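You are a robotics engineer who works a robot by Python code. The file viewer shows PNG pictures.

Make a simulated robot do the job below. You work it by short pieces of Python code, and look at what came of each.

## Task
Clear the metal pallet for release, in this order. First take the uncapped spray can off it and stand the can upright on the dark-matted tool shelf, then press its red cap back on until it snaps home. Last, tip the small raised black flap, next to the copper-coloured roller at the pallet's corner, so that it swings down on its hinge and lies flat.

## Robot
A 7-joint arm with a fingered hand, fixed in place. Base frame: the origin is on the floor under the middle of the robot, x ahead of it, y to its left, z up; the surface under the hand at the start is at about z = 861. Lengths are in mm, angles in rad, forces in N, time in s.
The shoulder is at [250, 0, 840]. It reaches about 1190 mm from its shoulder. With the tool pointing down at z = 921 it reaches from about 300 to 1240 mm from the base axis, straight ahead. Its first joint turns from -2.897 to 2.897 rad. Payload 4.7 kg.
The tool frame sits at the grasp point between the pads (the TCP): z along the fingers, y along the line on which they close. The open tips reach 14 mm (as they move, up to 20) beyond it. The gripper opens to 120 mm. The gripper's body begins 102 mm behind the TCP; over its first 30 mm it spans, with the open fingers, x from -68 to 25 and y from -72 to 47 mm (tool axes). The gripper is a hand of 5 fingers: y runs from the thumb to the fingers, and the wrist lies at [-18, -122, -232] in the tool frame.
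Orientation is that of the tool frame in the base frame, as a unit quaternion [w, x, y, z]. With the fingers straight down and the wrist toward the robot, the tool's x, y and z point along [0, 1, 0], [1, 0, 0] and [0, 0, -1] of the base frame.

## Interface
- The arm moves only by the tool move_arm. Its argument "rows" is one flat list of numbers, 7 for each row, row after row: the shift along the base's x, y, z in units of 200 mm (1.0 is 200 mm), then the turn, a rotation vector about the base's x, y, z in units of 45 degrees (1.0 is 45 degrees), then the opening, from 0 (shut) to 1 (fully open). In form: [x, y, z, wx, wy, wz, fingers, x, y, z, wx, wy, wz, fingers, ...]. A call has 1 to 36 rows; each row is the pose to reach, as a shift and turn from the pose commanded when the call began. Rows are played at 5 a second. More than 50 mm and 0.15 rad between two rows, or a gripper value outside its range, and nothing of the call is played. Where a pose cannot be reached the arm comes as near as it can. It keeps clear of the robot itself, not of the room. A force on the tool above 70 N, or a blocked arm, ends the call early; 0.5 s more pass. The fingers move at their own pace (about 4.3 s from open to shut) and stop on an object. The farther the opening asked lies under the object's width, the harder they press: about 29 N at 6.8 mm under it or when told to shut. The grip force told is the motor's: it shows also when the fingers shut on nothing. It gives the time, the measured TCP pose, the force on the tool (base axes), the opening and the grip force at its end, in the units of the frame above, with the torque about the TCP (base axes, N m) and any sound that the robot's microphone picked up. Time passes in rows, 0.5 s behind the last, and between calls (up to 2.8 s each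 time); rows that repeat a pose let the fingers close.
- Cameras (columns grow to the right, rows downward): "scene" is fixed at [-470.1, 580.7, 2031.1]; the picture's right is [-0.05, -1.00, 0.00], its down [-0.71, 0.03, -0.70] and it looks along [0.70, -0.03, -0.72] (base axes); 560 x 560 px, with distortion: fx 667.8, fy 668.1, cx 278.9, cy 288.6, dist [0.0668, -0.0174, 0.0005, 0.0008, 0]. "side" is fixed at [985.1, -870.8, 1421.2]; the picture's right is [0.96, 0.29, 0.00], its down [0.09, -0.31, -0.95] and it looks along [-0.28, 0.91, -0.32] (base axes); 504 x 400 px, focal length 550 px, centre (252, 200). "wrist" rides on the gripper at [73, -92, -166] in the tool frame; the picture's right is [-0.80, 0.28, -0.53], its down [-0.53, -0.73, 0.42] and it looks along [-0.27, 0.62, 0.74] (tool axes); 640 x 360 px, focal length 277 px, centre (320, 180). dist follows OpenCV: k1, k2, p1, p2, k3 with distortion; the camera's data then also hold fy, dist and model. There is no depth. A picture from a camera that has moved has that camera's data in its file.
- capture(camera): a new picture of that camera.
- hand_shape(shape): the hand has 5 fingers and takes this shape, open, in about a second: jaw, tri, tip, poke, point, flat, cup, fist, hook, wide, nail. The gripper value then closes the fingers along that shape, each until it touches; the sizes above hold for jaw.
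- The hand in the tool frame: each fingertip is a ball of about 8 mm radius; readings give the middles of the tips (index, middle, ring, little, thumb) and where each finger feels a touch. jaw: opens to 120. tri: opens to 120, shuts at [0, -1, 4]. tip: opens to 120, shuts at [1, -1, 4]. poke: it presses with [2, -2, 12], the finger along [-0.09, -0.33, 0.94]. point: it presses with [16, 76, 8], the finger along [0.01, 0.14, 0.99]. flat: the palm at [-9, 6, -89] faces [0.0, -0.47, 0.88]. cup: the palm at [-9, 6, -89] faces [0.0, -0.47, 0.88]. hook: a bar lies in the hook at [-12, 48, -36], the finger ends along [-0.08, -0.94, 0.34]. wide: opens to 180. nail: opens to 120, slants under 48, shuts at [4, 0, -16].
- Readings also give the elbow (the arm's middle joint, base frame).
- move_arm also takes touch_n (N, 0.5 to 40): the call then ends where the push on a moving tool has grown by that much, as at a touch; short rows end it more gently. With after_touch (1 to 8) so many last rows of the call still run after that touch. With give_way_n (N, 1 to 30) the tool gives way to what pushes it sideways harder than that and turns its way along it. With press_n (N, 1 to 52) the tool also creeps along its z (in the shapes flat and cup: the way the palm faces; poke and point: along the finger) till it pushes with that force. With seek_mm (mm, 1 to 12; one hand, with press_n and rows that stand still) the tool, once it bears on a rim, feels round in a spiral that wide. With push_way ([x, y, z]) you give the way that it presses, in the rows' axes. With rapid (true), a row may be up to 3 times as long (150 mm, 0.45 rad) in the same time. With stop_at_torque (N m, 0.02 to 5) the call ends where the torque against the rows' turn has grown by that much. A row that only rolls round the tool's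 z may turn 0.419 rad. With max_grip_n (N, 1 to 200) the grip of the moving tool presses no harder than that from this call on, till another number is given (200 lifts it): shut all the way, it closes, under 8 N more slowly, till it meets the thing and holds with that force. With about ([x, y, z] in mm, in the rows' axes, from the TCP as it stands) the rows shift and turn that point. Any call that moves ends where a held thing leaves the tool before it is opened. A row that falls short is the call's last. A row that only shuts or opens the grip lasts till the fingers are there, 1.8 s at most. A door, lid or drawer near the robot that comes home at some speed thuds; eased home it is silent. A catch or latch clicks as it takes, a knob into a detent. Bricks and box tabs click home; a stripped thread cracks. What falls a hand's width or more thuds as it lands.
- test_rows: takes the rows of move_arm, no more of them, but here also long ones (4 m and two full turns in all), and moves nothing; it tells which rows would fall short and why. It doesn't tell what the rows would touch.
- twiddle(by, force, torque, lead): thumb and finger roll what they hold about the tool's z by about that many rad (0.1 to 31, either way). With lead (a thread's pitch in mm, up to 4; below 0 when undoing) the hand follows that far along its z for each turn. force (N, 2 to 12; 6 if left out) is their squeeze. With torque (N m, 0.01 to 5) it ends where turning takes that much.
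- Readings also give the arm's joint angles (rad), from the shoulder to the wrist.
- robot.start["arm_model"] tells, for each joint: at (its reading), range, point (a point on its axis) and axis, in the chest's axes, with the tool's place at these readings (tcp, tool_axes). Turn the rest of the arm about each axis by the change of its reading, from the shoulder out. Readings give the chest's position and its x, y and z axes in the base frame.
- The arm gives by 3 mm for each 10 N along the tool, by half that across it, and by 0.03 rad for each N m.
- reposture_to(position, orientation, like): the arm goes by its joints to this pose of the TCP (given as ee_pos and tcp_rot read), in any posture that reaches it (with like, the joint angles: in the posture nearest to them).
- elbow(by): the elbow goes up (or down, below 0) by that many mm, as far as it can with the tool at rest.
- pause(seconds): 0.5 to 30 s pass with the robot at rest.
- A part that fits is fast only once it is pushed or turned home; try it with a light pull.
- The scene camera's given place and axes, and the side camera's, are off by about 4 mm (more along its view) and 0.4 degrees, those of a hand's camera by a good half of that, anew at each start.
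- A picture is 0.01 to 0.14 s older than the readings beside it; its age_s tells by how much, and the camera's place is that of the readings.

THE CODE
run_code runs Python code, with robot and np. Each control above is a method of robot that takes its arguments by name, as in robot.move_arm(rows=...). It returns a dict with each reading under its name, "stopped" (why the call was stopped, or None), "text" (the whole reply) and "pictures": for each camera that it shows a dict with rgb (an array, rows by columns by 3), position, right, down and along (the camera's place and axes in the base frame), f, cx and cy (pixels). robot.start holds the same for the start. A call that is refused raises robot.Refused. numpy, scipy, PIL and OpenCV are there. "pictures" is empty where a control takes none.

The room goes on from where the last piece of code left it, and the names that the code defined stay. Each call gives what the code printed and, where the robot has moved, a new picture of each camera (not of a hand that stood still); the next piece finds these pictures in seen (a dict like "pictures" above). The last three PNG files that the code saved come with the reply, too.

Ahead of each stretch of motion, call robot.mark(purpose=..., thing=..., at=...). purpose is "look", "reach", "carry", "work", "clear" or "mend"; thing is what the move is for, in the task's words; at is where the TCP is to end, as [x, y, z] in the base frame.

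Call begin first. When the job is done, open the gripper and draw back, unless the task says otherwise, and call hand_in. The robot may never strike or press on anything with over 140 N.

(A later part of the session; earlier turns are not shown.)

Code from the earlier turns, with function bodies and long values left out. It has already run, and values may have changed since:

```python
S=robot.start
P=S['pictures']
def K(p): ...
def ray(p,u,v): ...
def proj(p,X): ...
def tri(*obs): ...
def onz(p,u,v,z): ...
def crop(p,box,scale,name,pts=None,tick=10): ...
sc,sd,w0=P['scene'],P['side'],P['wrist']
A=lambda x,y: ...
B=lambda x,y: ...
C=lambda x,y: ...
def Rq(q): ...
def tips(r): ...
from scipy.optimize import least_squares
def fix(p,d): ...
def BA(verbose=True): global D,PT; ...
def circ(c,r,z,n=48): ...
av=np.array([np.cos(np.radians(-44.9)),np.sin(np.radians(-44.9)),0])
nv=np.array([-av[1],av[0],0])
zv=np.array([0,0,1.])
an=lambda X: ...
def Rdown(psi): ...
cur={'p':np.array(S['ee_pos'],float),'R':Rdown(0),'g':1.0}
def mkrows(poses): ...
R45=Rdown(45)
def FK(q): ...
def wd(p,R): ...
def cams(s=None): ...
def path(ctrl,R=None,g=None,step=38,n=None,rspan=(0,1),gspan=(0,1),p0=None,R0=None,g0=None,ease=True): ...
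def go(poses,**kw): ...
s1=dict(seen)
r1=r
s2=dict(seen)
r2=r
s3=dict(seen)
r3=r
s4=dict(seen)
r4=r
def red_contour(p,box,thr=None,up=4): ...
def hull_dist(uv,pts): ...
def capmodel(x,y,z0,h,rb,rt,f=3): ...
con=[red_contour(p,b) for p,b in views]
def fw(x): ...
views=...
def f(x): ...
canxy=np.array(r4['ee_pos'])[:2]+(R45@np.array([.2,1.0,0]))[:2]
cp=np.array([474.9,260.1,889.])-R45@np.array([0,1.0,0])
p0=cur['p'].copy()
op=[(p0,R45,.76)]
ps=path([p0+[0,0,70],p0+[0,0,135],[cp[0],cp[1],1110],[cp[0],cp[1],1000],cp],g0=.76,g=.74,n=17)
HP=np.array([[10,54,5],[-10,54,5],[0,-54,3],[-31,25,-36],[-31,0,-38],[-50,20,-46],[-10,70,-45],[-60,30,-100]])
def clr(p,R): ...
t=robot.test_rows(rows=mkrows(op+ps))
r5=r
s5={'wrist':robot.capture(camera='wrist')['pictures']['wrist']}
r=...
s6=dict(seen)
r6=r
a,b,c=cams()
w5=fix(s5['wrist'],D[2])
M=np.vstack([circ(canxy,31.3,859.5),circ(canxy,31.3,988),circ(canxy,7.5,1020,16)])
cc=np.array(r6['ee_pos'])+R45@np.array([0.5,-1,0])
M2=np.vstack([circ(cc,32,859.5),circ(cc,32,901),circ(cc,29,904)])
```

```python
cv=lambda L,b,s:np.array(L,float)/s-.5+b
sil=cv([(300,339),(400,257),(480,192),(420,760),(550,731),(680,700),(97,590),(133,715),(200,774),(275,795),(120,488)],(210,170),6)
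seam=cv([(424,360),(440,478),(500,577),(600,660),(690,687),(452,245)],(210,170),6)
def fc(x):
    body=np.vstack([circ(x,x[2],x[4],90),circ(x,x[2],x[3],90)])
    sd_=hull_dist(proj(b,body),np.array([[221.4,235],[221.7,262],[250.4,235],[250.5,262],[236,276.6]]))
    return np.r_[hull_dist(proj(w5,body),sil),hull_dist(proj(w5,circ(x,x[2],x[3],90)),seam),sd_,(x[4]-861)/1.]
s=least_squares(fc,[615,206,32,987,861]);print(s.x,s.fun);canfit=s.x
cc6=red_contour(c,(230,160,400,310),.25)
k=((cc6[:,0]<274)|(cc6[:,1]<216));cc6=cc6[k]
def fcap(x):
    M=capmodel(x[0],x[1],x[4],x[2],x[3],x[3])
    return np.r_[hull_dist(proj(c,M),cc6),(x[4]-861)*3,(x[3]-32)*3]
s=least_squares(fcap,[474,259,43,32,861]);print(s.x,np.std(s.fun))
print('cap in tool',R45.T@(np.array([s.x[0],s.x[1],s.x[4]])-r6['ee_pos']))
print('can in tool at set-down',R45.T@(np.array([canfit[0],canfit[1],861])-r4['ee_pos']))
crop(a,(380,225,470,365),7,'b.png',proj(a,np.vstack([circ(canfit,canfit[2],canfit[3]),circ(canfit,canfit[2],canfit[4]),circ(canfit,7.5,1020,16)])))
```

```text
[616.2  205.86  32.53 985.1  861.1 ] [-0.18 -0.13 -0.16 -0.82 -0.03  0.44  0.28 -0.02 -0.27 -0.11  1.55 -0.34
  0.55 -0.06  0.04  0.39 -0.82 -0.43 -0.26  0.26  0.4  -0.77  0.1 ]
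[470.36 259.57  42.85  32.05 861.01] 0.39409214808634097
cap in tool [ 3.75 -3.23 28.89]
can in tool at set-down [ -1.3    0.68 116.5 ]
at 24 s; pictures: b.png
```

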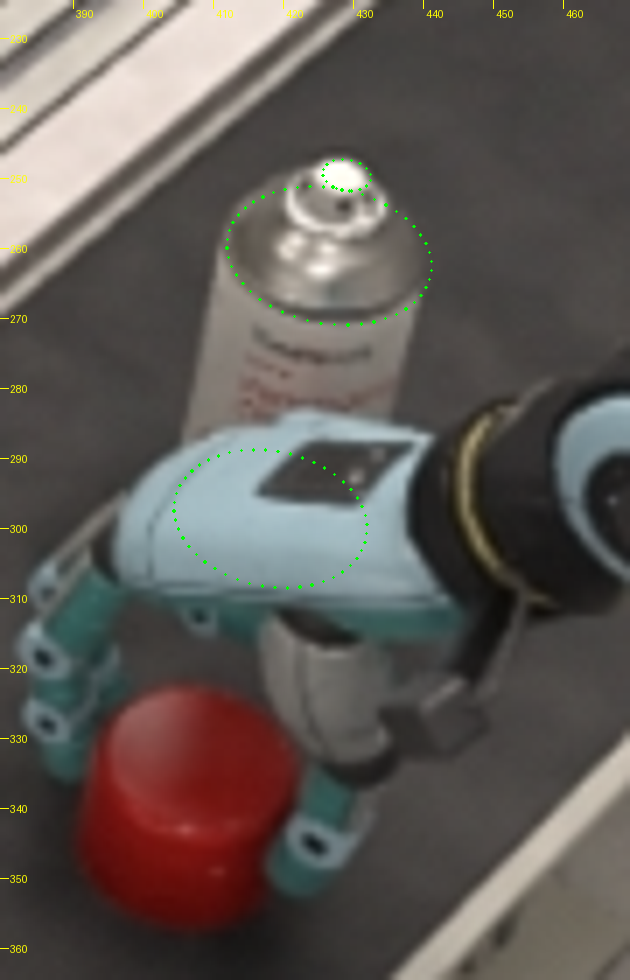

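```python
def fall(x):
    M=capmodel(x[0],x[1],x[5],x[2],x[3],x[4]);M6=capmodel(x[6],x[7],x[5],x[2],x[3],x[4])
    return np.r_[np.concatenate([hull_dist(proj(p,M),cq)-x[8+(i>1)] for i,((p,bx),cq) in enumerate(zip(views,con))]),hull_dist(proj(c,M6),cc6)-x[8],(x[5]-861)*3,(x[3]-32.5)*5]
s=least_squares(fall,[474,260,43,32.5,31,861,474,259,.5,.5]);print(s.x,np.std(s.fun))
print('cap in tool',R45.T@(np.array([s.x[6],s.x[7],s.x[5]])-r6['ee_pos']))
for nm,rr,ss in [('0',S,P),('1',r1,s1),('2',r2,s2),('3',r3,s3),('4',r4,s4),('5',r5,s5),('6',r6,s6)]:
    print(nm,Rq(rr['tcp_rot']).T@(np.array(ss['wrist']['position'])-rr['ee_pos']),Rq(rr['tcp_rot']).T@np.array(ss['wrist']['along'])*1000)
print(proj(c,PT['m1']),proj(c,PT['m2']))
crop(c,(230,160,400,310),6,'b.png',np.vstack([cc6,proj(c,capmodel(s.x[6],s.x[7],s.x[5],*s.x[2:5]))]))
crop(c,(245,25,285,65),14,'a.png',proj(c,PT['m1']))
crop(c,(25,258,65,298),14,'c.png',proj(c,PT['m2']))
```

```text
[474.73 260.36  42.75  32.49  32.14 860.77 470.84 259.59  -0.11   0.44] 0.5186362720929025
cap in tool [ 3.43 -2.88 29.13]
0 [  74.2  -92.3 -166.3] [-265.   621.   737.6]
1 [  72.95  -90.42 -166.  ] [-265.36  621.66  736.97]
2 [  73.3   -94.15 -166.33] [-269.4   618.84  737.91]
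3 [  75.6   -90.99 -165.16] [-268.47  620.74  736.58]
4 [  73.2   -91.28 -165.07] [-268.18  620.6   736.89]
5 [  74.69  -92.34 -164.86] [-268.82  621.51  735.78]
6 [  74.65  -92.67 -163.4 ] [-267.99  621.33  736.4 ]
[[262.72  44.61]] [[ 48.7  273.02]]
at 24 s; pictures: b.png, a.png, c.png
```

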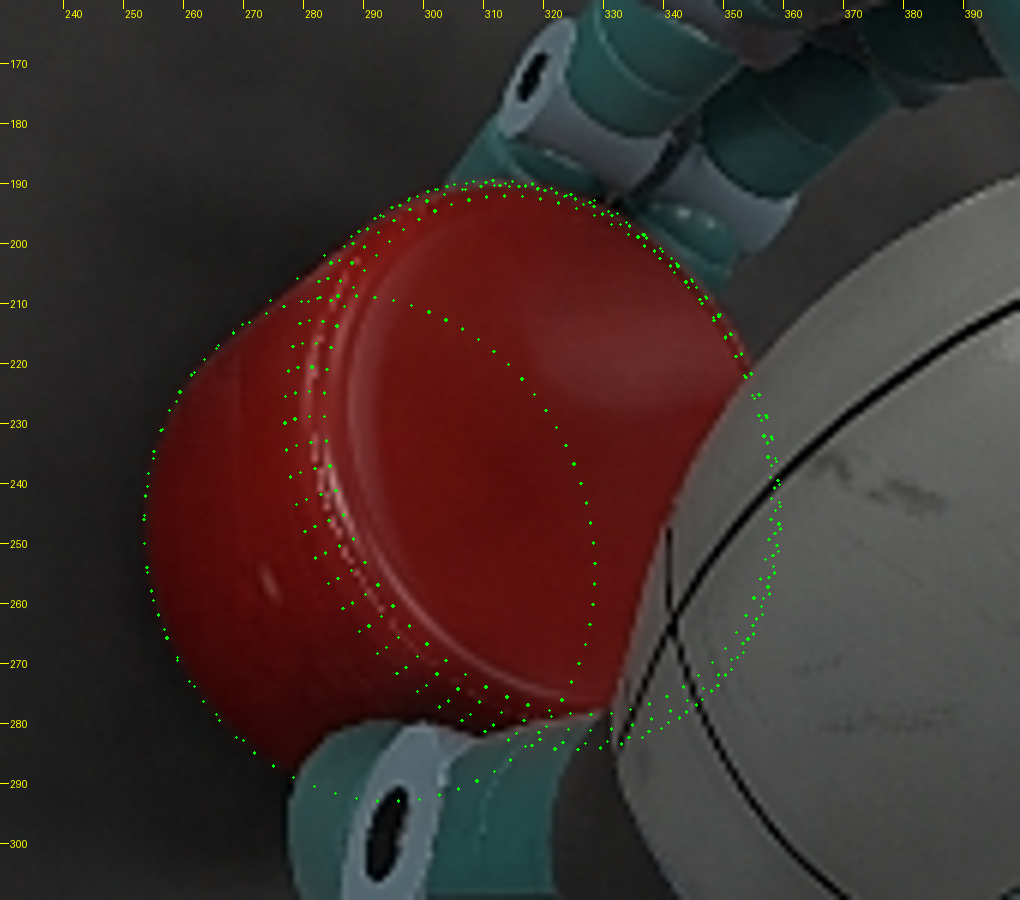

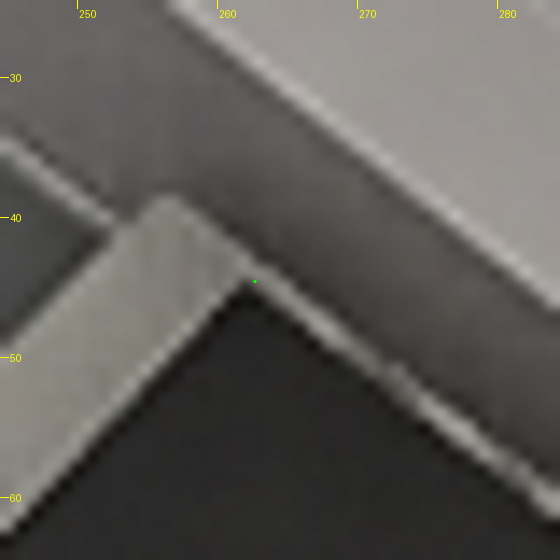

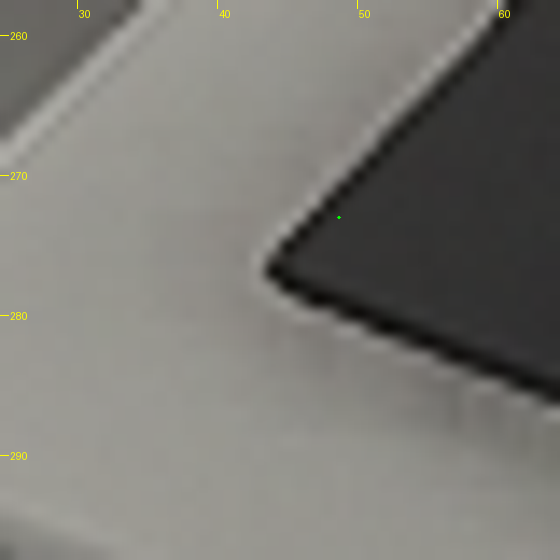

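```python
canxy=np.array([615.9,206.2])
tp=np.array([canxy[0],canxy[1],1029.])-R45@np.array([1.0,-.7,0])
robot.mark(purpose='carry',thing='red cap',at=[float(tp[0]),float(tp[1]),1017])
p0=cur['p'].copy()
ps=path([p0+[0,0,110],p0+[0,0,230],[tp[0]-25,tp[1]+10,1115],[tp[0],tp[1],1095],[tp[0],tp[1],1065],tp],g=.3,gspan=(0,.05),n=18)
def clr2(p):
    d=np.linalg.norm(p[:2]-canxy);return round(d),round(p[2]-29)
print([clr2(p) for p,R,g in ps])
t=robot.test_rows(rows=mkrows(ps));print(t['text'])
ok=all(d>75 or z>1030 or d<4 for d,z in [clr2(p) for p,R,g in ps])
if 'every row is in reach' in t['text'] and ok:
    r=go(ps)
```

```text
[(151, 863), (151, 871), (151, 886), (151, 905), (149, 931), (145, 956), (139, 981), (129, 1004), (116, 1026), (98, 1044), (76, 1057), (51, 1063), (26, 1060), (6, 1044), (0, 1025), (1, 1011), (1, 1003), (1, 1000)]
every row is in reach
fingertips at the last pose, as now bent (base frame): [[635.0, 239.0, 1025.0], [649.0, 223.0, 1025.0], [631.0, 179.0, 1103.0], [641.0, 169.0, 1110.0], [590.0, 178.0, 1026.0]]
t: 28.2
ee_pos: [618.5, 206.0, 1029.8]
tcp_rot: [-0.001, 0.382, 0.924, 0.001]
contact_force: [-0.3, 1.2, -0.5]
wrist_torque: [0.0, 0.03, 0.0]
opening: 52.4
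grasp_force: 29.2
shape: tri
fingertips: [[10.1, 36.6, 5.6], [-10.6, 34.4, 4.9], [-30.0, -5.0, -78.1], [-45.0, -7.3, -84.1], [0.0, -38.7, 4.0]]
touch: [[8.8, 30.9, 4.9], [-9.8, 29.9, 4.4], -, -, [0.8, -32.8, 3.9]]
joint angles: [-0.346, -0.459, 0.239, 1.991, 0.367, 0.806, -0.62]
elbow: [139.3, -42.3, 1305.6]
joints allow a turn about the tool's z of: [3.142, -2.618]
chest position: [249.3, -0.3, 840.1]
chest axes: [[1.0, 0.0, -0.0001], [0.0, 1.0, 0.0], [0.0001, 0.0, 1.0]]
at 28 s; pictures: scene, wrist, side
```

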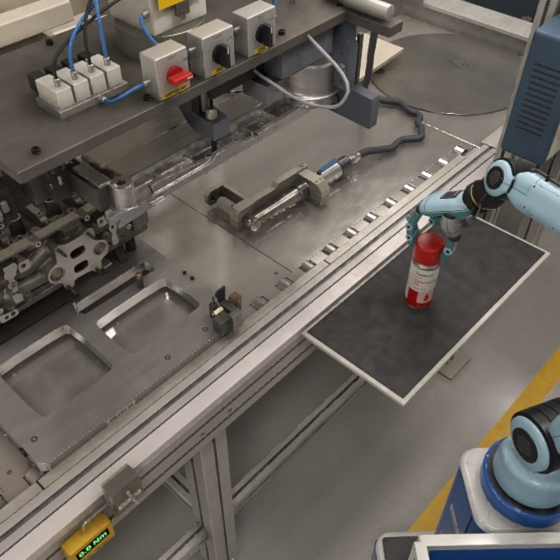

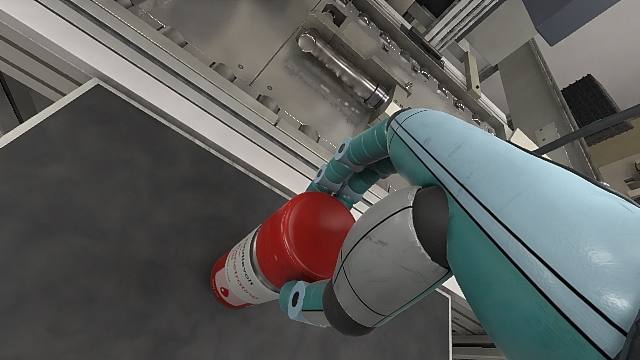

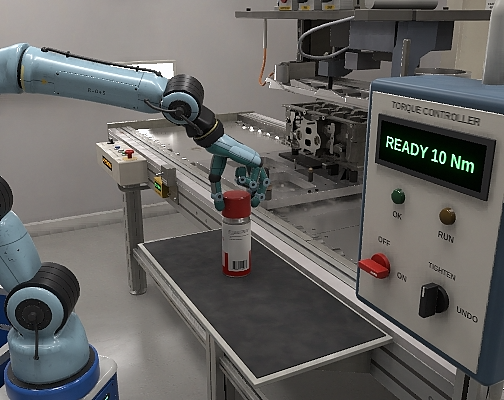

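```python
s7=dict(seen);r7=r;print(tp)
a,b,c=cams()
M=np.vstack([circ(canxy,32.5,861),circ(canxy,32.5,985),circ(canxy,32.4,1000.5),circ(canxy,32,1040.5)])
crop(c,(200,170,380,320),6,'a.png',proj(c,M))
crop(a,(395,222,465,315),12,'b.png',proj(a,M))
crop(b,(205,180,270,282),11,'c.png',proj(b,M))
```

```text
[ 617.1   205.99 1029.  ]
at 28 s; pictures: a.png, b.png, c.png
```

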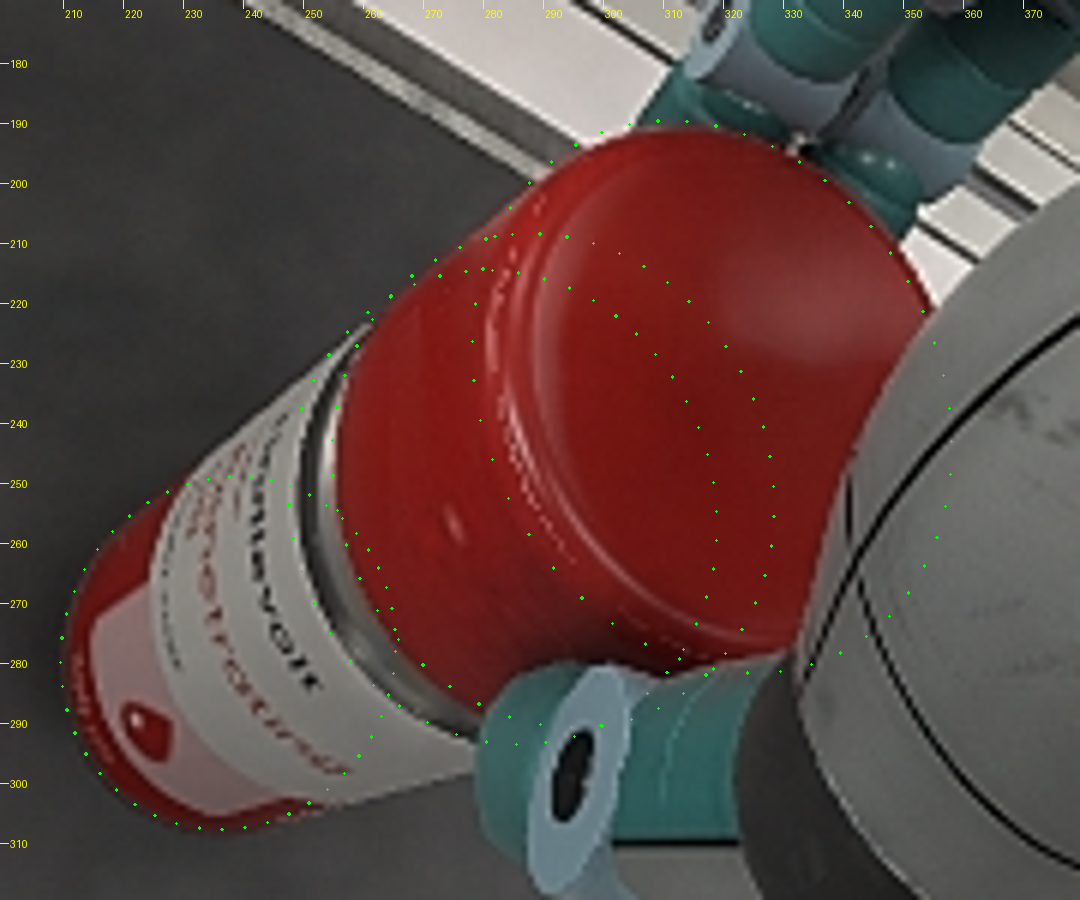

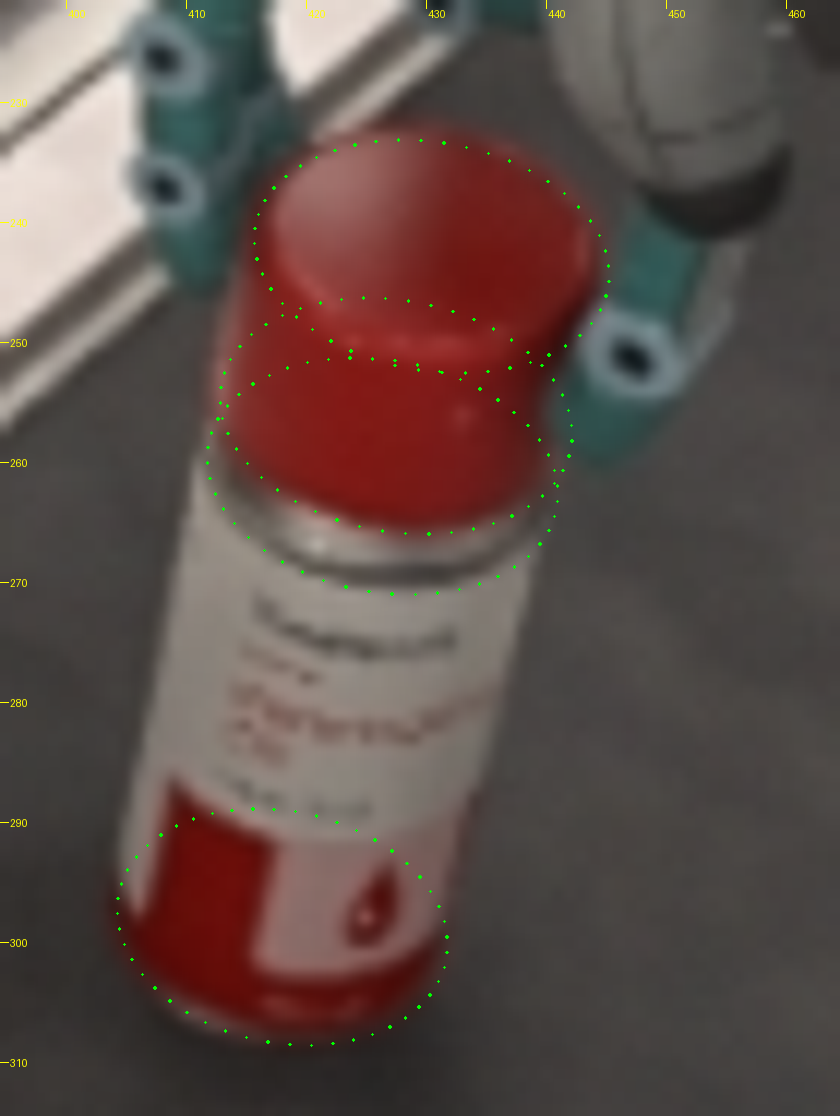

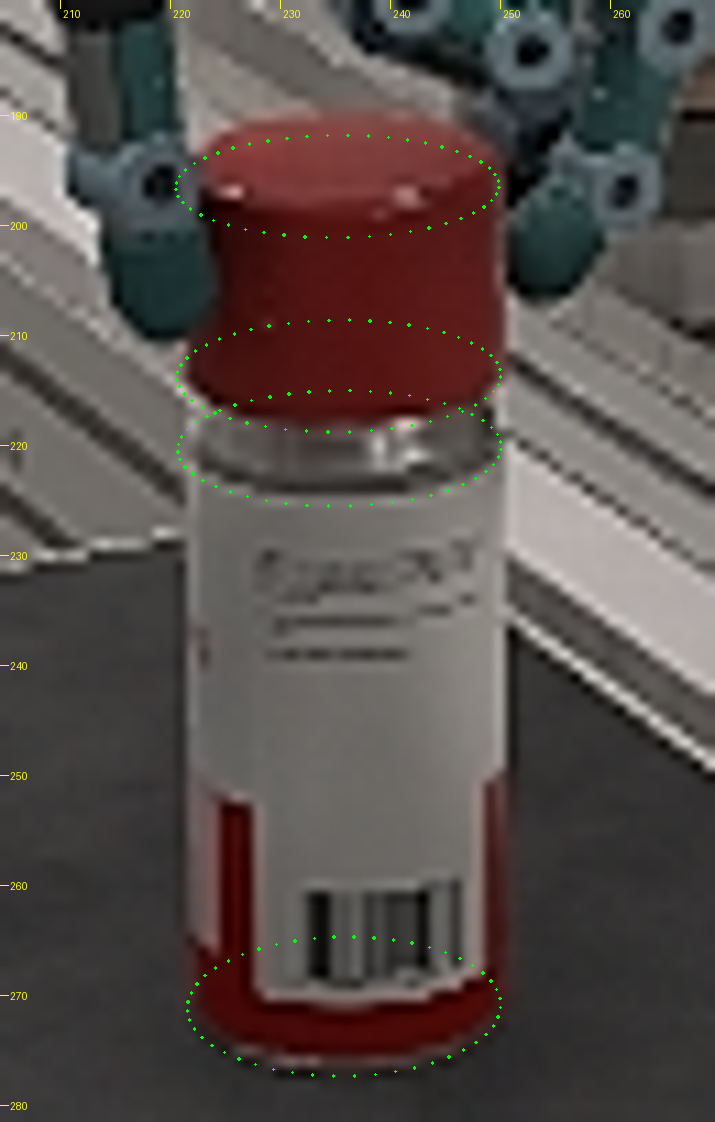

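```python
tp2=tp+[-.4,0,0]
ps=[(np.array([tp2[0],tp2[1],z]),R45,.3) for z in (1026,1023,1021,1019,1017,1015,1013,1011)]
r=go(ps,touch_n=4)
if r['stopped'] and r['ee_pos'][2]<1025 and np.hypot(*r['contact_force'][:2])<4:
    robot.mark(purpose='work',thing='red cap',at=[float(tp2[0]),float(tp2[1]),1015])
    r=go([(cur['p'].copy(),R45,.3)]*8,press_n=32)
```

```text
t: 30.1
ee_pos: [617.7, 206.5, 1021.1]
tcp_rot: [-0.001, 0.382, 0.924, 0.001]
contact_force: [0.7, 0.7, 1.1]
wrist_torque: [0.03, 0.05, 0.01]
opening: 52.4
grasp_force: 28.9
shape: tri
fingertips: [[10.1, 36.6, 5.6], [-10.6, 34.4, 4.9], [-30.0, -5.0, -78.1], [-45.0, -7.3, -84.1], [0.0, -38.7, 4.0]]
touch: [[9.4, 31.3, 4.9], [-10.0, 29.7, 5.1], -, -, [0.7, -33.4, 4.2]]
joint angles: [-0.346, -0.463, 0.25, 2.005, 0.374, 0.785, -0.628]
elbow: [138.3, -40.3, 1305.7]
joints allow a turn about the tool's z of: [3.142, -2.618]
chest position: [249.2, -0.3, 840.1]
chest axes: [[1.0, 0.0, -0.0001], [0.0, 1.0, 0.0], [0.0001, 0.0, 1.0]]
stopped in row 7: the force on the tool changed by as much as was asked; the commanded pose now lies on the row's line, as far along as the tool got
t: 32.0
ee_pos: [618.1, 205.7, 1016.7]
tcp_rot: [0.004, 0.382, 0.924, 0.007]
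contact_force: [0.3, 0.9, 31.8]
mean force: [-0.29, -0.41, 21.93]
wrist_torque: [0.02, 0.05, 0.03]
opening: 53.0
grasp_force: 28.7
shape: tri
fingertips: [[9.7, 35.8, 3.7], [-11.0, 35.2, 3.5], [-30.0, -5.0, -78.1], [-45.0, -7.3, -84.1], [-0.5, -38.8, 4.3]]
touch: [[8.9, 30.7, 4.7], [-9.9, 28.5, 4.0], -, -, [0.6, -33.3, 4.1]]
joint angles: [-0.346, -0.469, 0.257, 2.016, 0.386, 0.763, -0.642]
elbow: [135.7, -39.4, 1303.8]
joints allow a turn about the tool's z of: [3.142, -2.618]
chest position: [248.8, -0.4, 840.3]
chest axes: [[1.0, 0.0, 0.0006], [0.0, 1.0, 0.0002], [-0.0006, -0.0002, 1.0]]
heard: snap
at 32 s; pictures: scene, wrist, side
```

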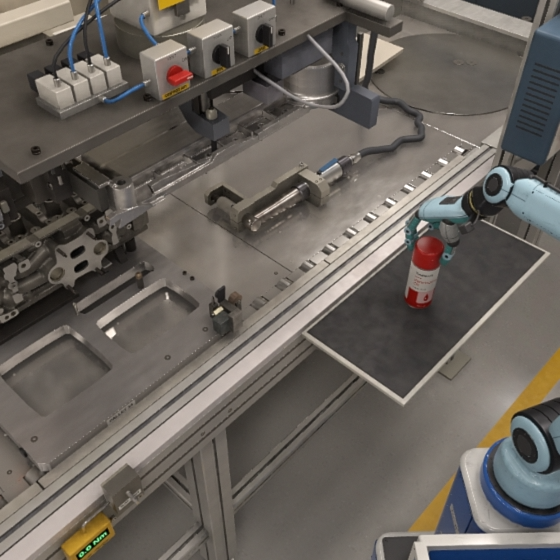

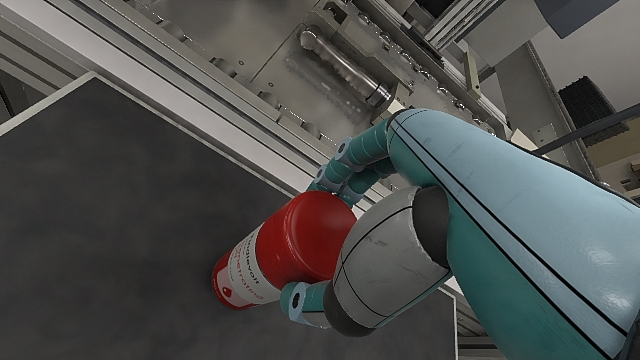

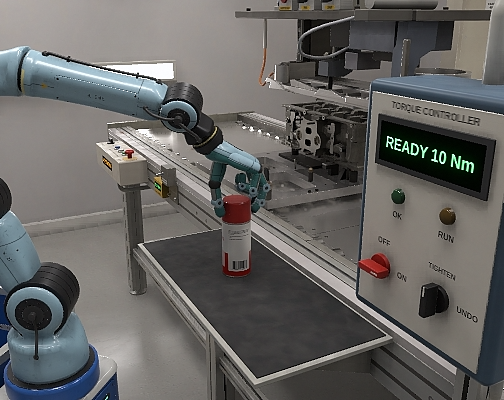

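```python
s8=dict(seen);r8=r
a,b,c=cams()
crop(b,(205,180,270,282),10,'c.png')
cur['p']=np.array([617.3,206,1007.3])
robot.mark(purpose='work',thing='red cap',at=[617,206,1020])
p0=cur['p'].copy()
r=go([(p0+[0,0,d],R45,.3) for d in (5,10,13.5,13.5,13.5,13.5)])
```

```text
t: 33.3
ee_pos: [618.9, 206.2, 1017.8]
tcp_rot: [0.002, 0.382, 0.924, 0.005]
contact_force: [2.2, -0.5, 8.6]
mean force: [2.34, -0.16, 9.2]
wrist_torque: [0.06, -0.05, -0.02]
opening: 52.6
grasp_force: 28.2
shape: tri
fingertips: [[9.7, 35.8, 3.7], [-11.0, 35.2, 3.5], [-30.0, -5.0, -78.1], [-45.0, -7.3, -84.1], [-0.5, -38.8, 4.3]]
touch: [[8.7, 31.1, 3.8], [-9.4, 28.8, 4.2], -, -, [-0.6, -32.8, 4.0]]
joint angles: [-0.347, -0.468, 0.255, 2.012, 0.38, 0.771, -0.637]
elbow: [135.7, -39.4, 1303.8]
joints allow a turn about the tool's z of: [3.142, -2.618]
chest position: [249.2, -0.3, 840.1]
chest axes: [[1.0, -0.0001, 0.0], [0.0001, 1.0, 0.0001], [0.0, -0.0001, 1.0]]
at 33 s; pictures: scene, wrist, side, c.png
```

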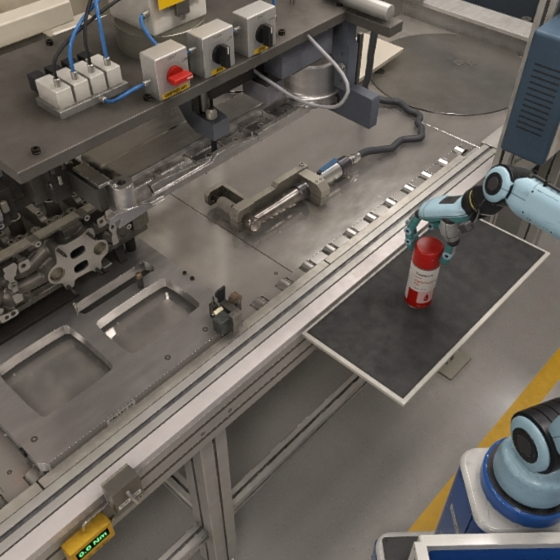

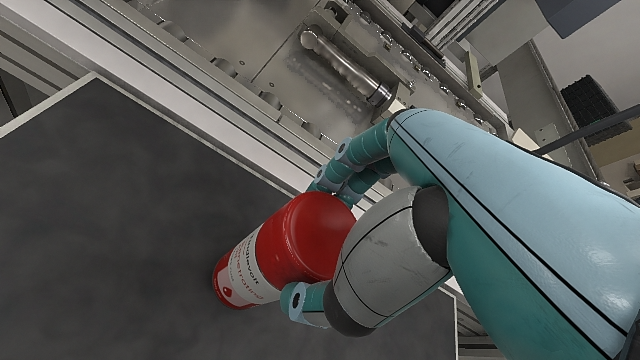

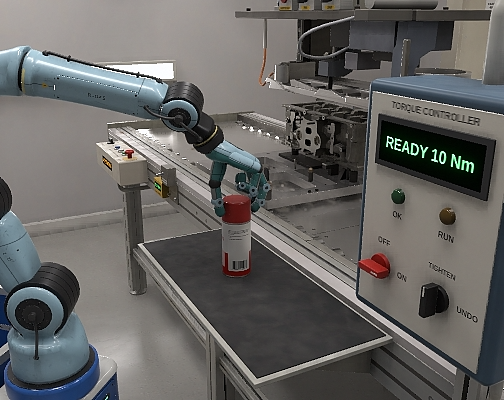

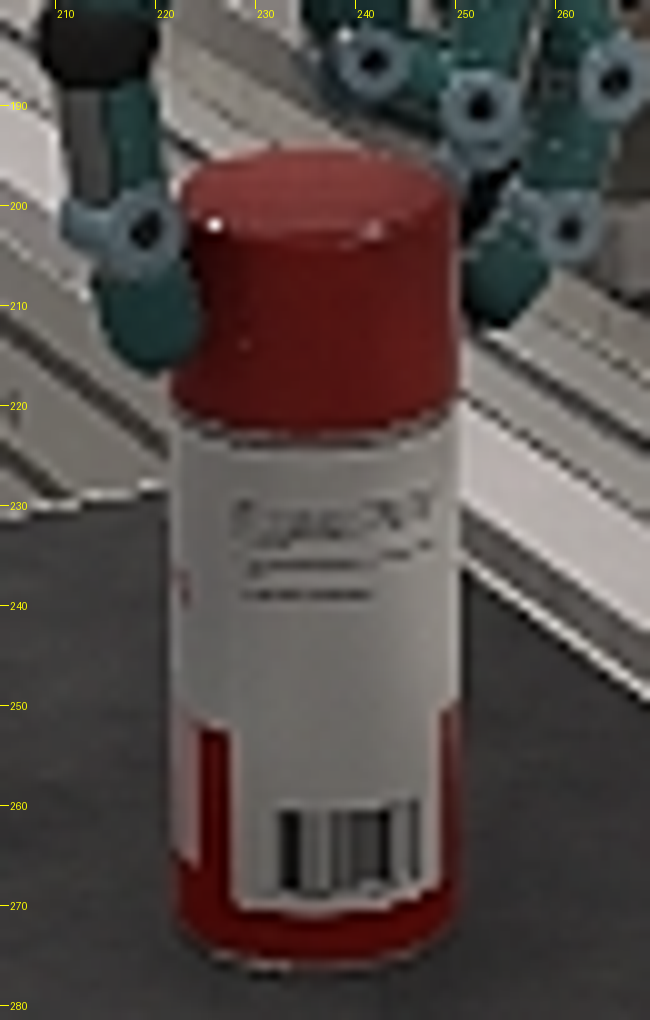

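```python
cur['p']=np.array([617.3,206,1013.])
p0=cur['p'].copy()
r=go([(p0+[0,0,d],R45,.3) for d in (4,7.5,9.5,9.5,9.5,9.5)])
```

```text
t: 34.6
ee_pos: [616.7, 205.4, 1020.9]
tcp_rot: [0.0, 0.381, 0.924, 0.001]
contact_force: [-0.3, 0.1, -3.5]
mean force: [0.01, 0.03, -3.22]
wrist_torque: [-0.04, -0.01, 0.0]
opening: 52.4
grasp_force: 29.1
shape: tri
fingertips: [[10.1, 35.7, 4.9], [-11.0, 35.2, 3.5], [-30.0, -5.0, -78.1], [-45.0, -7.3, -84.1], [-0.5, -38.8, 4.3]]
touch: [[8.7, 31.6, 4.3], [-10.4, 28.9, 4.5], -, -, [0.3, -33.1, 3.4]]
joint angles: [-0.347, -0.464, 0.25, 2.004, 0.372, 0.789, -0.627]
elbow: [135.7, -39.4, 1303.8]
joints allow a turn about the tool's z of: [3.142, -2.618]
chest position: [249.3, -0.2, 840.1]
chest axes: [[1.0, 0.0, -0.0001], [0.0, 1.0, -0.0001], [0.0001, 0.0001, 1.0]]
at 35 s; pictures: scene, wrist, side
```

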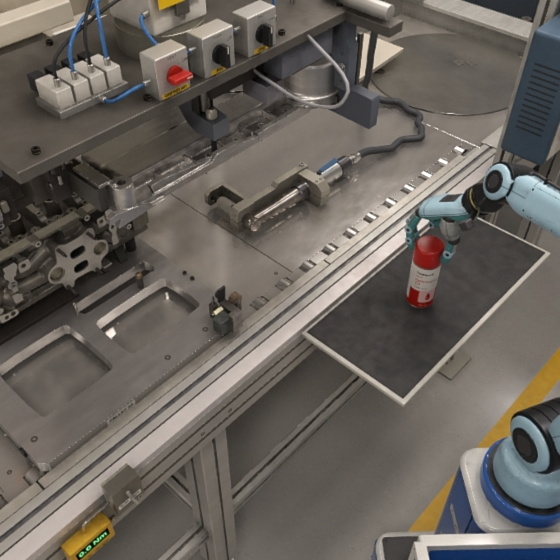

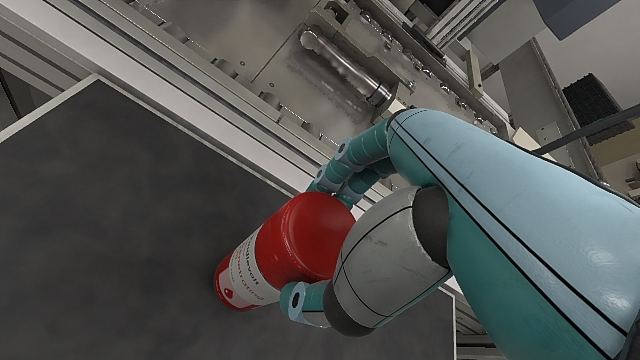

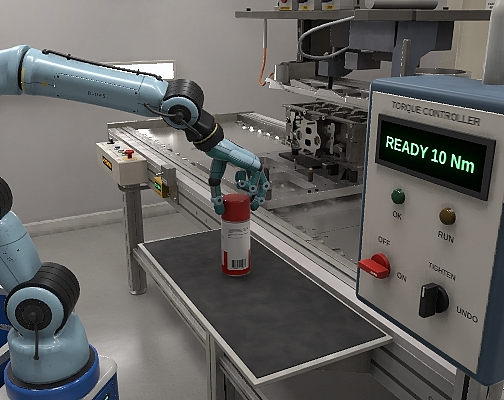

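```python
def avg(cam,n=8):
    L=[robot.capture(camera=cam)['pictures'][cam] for i in range(n)]
    q=dict(L[0]);q['rgb']=np.mean([np.asarray(x['rgb'],float) for x in L],0);return q
def bright(p,gm=.55):
    q=dict(p);q['rgb']=np.clip(255*(np.asarray(p['rgb'],float)/170)**gm,0,255);return q
SC,SD,W0=fix(avg('scene'),D[0]),fix(avg('side'),D[1]),fix(w0,D[2])
def onn(p,u,v,n):
    o,r=ray(p,u,v);return an(o+r*(n-o@nv)/(r@nv))
X=tri((SC,223.6,285,),(fix(sd,D[1]),266.8,168.5),(W0,135.5,192.5));print(an(X[0]),X[1])
for uv in [(224.5,285.5),(217,290),(214.3,294),(214.6,296),(217.5,298),(217.7,301),(219,302),(224.3,298.5)]: print(uv,onn(SC,*uv,862))
print('pin top',an(tri((SC,212.3,295.5),(W0,111.7,195.5))[0]))
print('block corner',an(tri((SC,219.5,303),(W0,123.5,204.5))[0]),an(tri((SC,224,298.3),(W0,137,202))[0]))
print('cream',an(tri((SC,218,310),(W0,114,212))[0]))
print('green',an(tri((SC,220,323.5),(W0,95.5,239))[0]))
print('roller',an(tri((SC,234.7,297.5),(fix(sd,D[1]),267,185.3),(W0,149,208))[0]))
crop(bright(SC),(195,275,255,340),16,'a.png')
crop(bright(W0),(85,180,170,255),13,'b.png')
```

```text
[-71.81 865.95 978.03] [0.85 1.21 0.4 ]
(224.5, 285.5) [-73.17 862.   981.27]
(217, 290) [-95.56 862.   983.96]
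(214.3, 294) [-104.15  862.    977.93]
(214.6, 296) [-103.85  862.    971.38]
(217.5, 298) [-96.21 862.   959.12]
(217.7, 301) [-96.42 862.   949.62]
(219, 302) [-92.97 862.   943.68]
(224.3, 298.5) [-76.77 862.   942.46]
pin top [-99.5  874.66 960.4 ]
block corner [-85.74 869.08 929.5 ] [-68.21 870.8  929.5 ]
cream [-98.94 861.36 922.77]
green [-127.05  823.63  929.47]
roller [-52.6  854.92 931.57]
at 35 s; pictures: a.png, b.png
```

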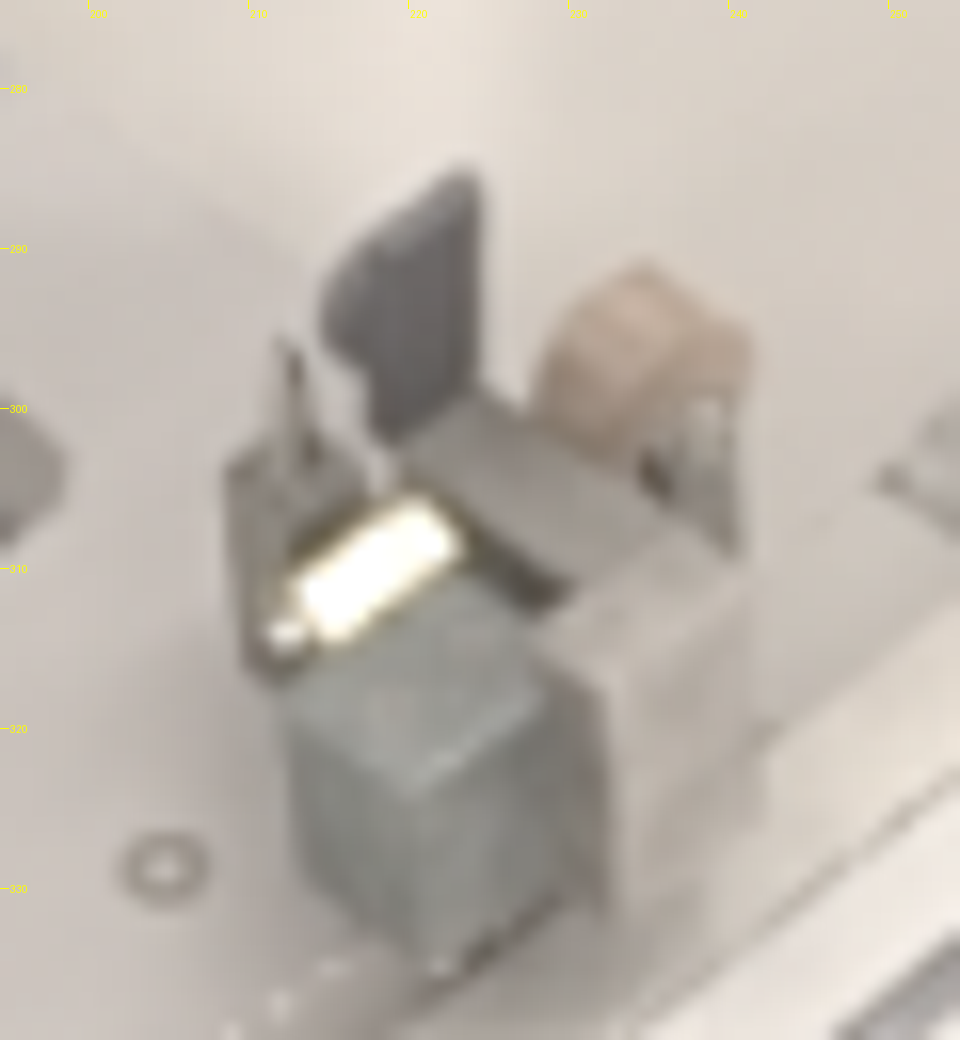

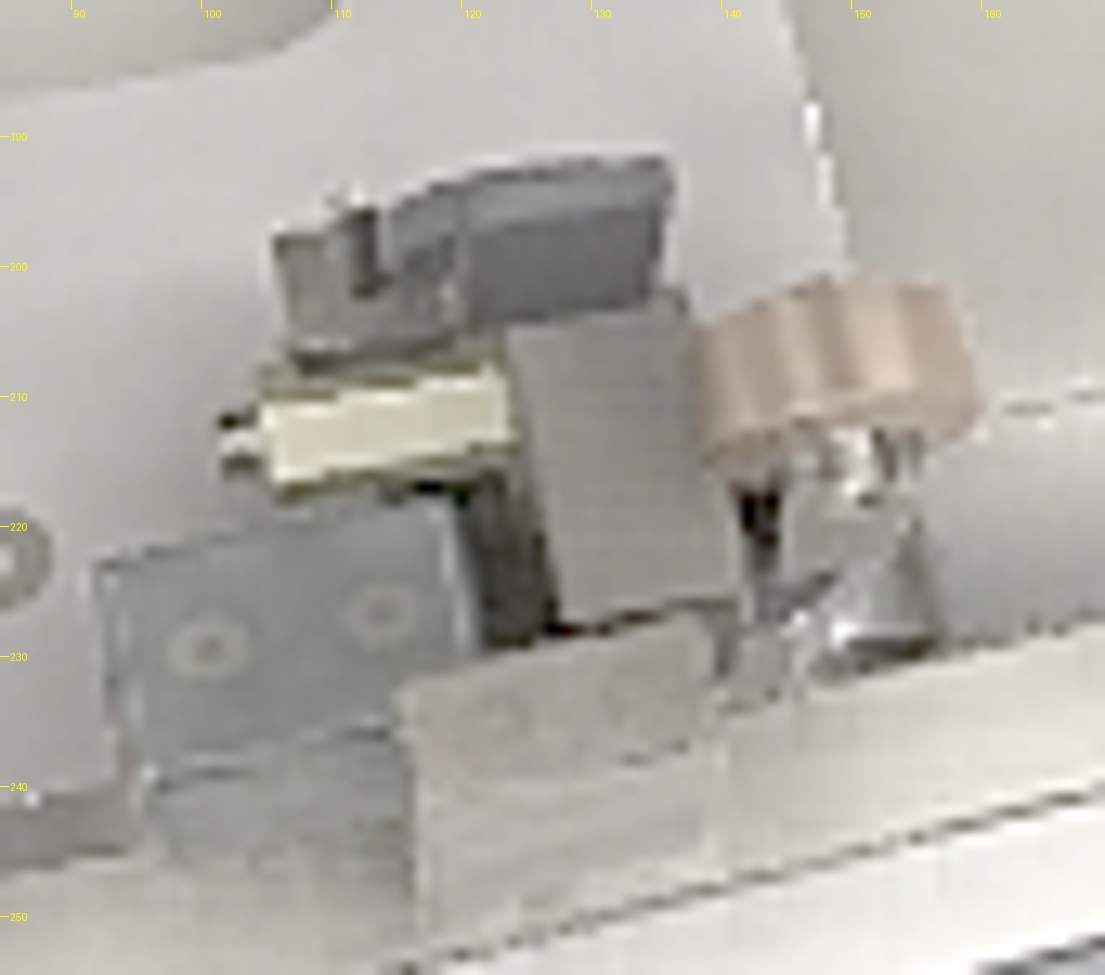

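```python
W=lambda a_,n_,z_:a_*av+n_*nv+z_*zv
p0=cur['p'].copy();p1=p0+[0,0,-4]
R15=Rdown(15)
pre=W(-84,848,1032)
ps=path([p1+[0,0,60],p1+[0,10,105],[560,560,1090],pre],R15,p0=p1,g0=.74,g=.74,n=20,rspan=(.15,.95))
print([p.round().tolist() for p,R,g in ps])
t=robot.test_rows(rows=mkrows(ps));print(t['text'])
if 'every row is in reach' in t['text']:
    robot.mark(purpose='clear',thing='capped spray can',at=[float(x) for x in p1])
    r=go([(p0+[0,0,-2.5],R45,.3),(p1,R45,.3),(p1,R45,.74)])
    if r['opening']>80 and not r['stopped']:
        robot.mark(purpose='reach',thing='small raised black flap',at=[float(x) for x in pre])
        r=go(ps)
        r=robot.hand_shape(shape='poke');print(r['text'])
```

```text
[[617.0, 206.0, 1022.0], [617.0, 206.0, 1032.0], [617.0, 210.0, 1049.0], [615.0, 224.0, 1067.0], [610.0, 251.0, 1081.0], [605.0, 283.0, 1088.0], [600.0, 317.0, 1091.0], [594.0, 350.0, 1092.0], [589.0, 384.0, 1091.0], [583.0, 417.0, 1089.0], [577.0, 450.0, 1085.0], [571.0, 484.0, 1081.0], [566.0, 517.0, 1075.0], [560.0, 549.0, 1069.0], [554.0, 582.0, 1061.0], [549.0, 611.0, 1053.0], [545.0, 633.0, 1045.0], [541.0, 648.0, 1038.0], [540.0, 657.0, 1034.0], [539.0, 660.0, 1032.0]]
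every row is in reach
fingertips at the last pose, as now bent (base frame): [[571.0, 679.0, 1027.0], [576.0, 658.0, 1028.0], [542.0, 629.0, 1110.0], [544.0, 615.0, 1116.0], [502.0, 649.0, 1028.0]]
t: 37.0
ee_pos: [618.5, 206.6, 1018.2]
tcp_rot: [0.0, 0.381, 0.924, 0.002]
contact_force: [0.6, 0.0, -0.5]
wrist_torque: [-0.02, -0.01, 0.01]
opening: 87.0
grasp_force: 0.1
shape: tri
fingertips: [[9.8, 53.5, 4.6], [-10.9, 53.0, 3.6], [-28.5, -7.7, -66.3], [-43.9, -10.4, -74.0], [0.3, -54.1, 2.4]]
joint angles: [-0.347, -0.464, 0.253, 2.007, 0.375, 0.782, -0.632]
elbow: [137.8, -41.2, 1303.0]
joints allow a turn about the tool's z of: [3.142, -2.618]
chest position: [249.3, -0.3, 840.1]
chest axes: [[1.0, 0.0, -0.0001], [0.0, 1.0, 0.0], [0.0001, 0.0, 1.0]]
t: 41.6
ee_pos: [539.5, 660.1, 1031.7]
tcp_rot: [0.002, 0.609, 0.793, -0.001]
contact_force: [0.1, 0.3, 0.2]
wrist_torque: [-0.01, -0.02, 0.0]
opening: 87.0
grasp_force: 0.0
shape: tri
fingertips: [[9.8, 53.5, 4.6], [-10.9, 53.0, 3.6], [-29.4, -8.8, -66.4], [-43.3, -9.5, -74.1], [0.3, -54.1, 2.4]]
joint angles: [-1.293, 0.246, 0.19, 1.265, -0.604, 1.148, 1.203]
elbow: [307.0, 191.1, 1278.9]
joints allow a turn about the tool's z of: [1.047, -2.793]
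chest position: [249.3, -0.1, 840.1]
chest axes: [[1.0, 0.0, -0.0001], [0.0, 1.0, -0.0002], [0.0001, 0.0002, 1.0]]
t: 43.2
ee_pos: [539.6, 660.1, 1031.8]
tcp_rot: [0.002, 0.609, 0.793, -0.001]
contact_force: [0.1, 0.0, 0.5]
wrist_torque: [0.01, -0.01, -0.01]
opening: 0.1
grasp_force: 0.1
shape: poke
fingertips: [[2.1, 6.5, 5.7], [-10.1, -4.7, -50.3], [-29.9, -7.3, -58.9], [-45.2, -10.2, -64.8], [15.3, 0.6, -45.1]]
joint angles: [-1.293, 0.246, 0.19, 1.265, -0.604, 1.148, 1.203]
elbow: [307.0, 191.1, 1278.9]
chest position: [249.3, -0.1, 840.1]
chest axes: [[1.0, 0.0, -0.0001], [0.0, 1.0, -0.0002], [0.0001, 0.0002, 1.0]]
at 43 s; pictures: scene, wrist, side
```

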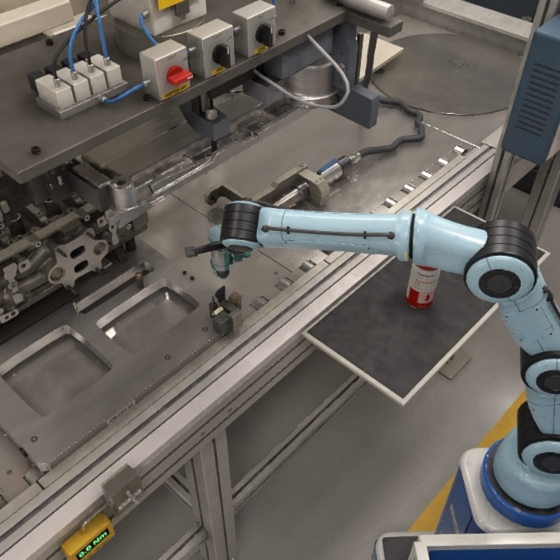

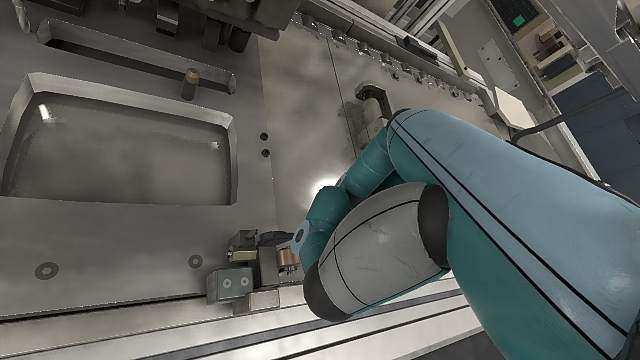

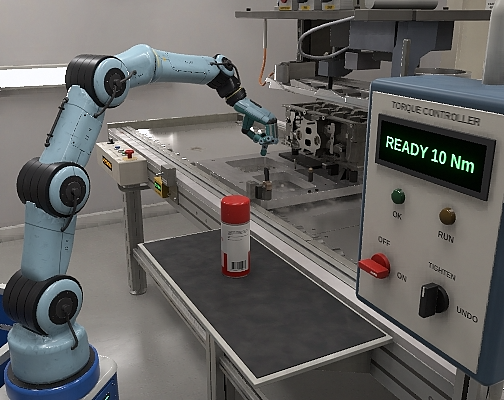

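```python
r9=r;cur['g']=0.0
SC,SD,W9=fix(avg('scene'),D[0]),fix(avg('side'),D[1]),fix(avg('wrist',12),D[2])
crop(bright(W9,.6),(205,212,315,312),11,'a.png')
crop(bright(SD,.6),(232,115,302,212),11,'b.png',proj(SD,tips(r9)))
crop(bright(W9,.5),(235,220,300,265),19,'c.png')
```

```text
at 43 s; pictures: a.png, b.png, c.png
```

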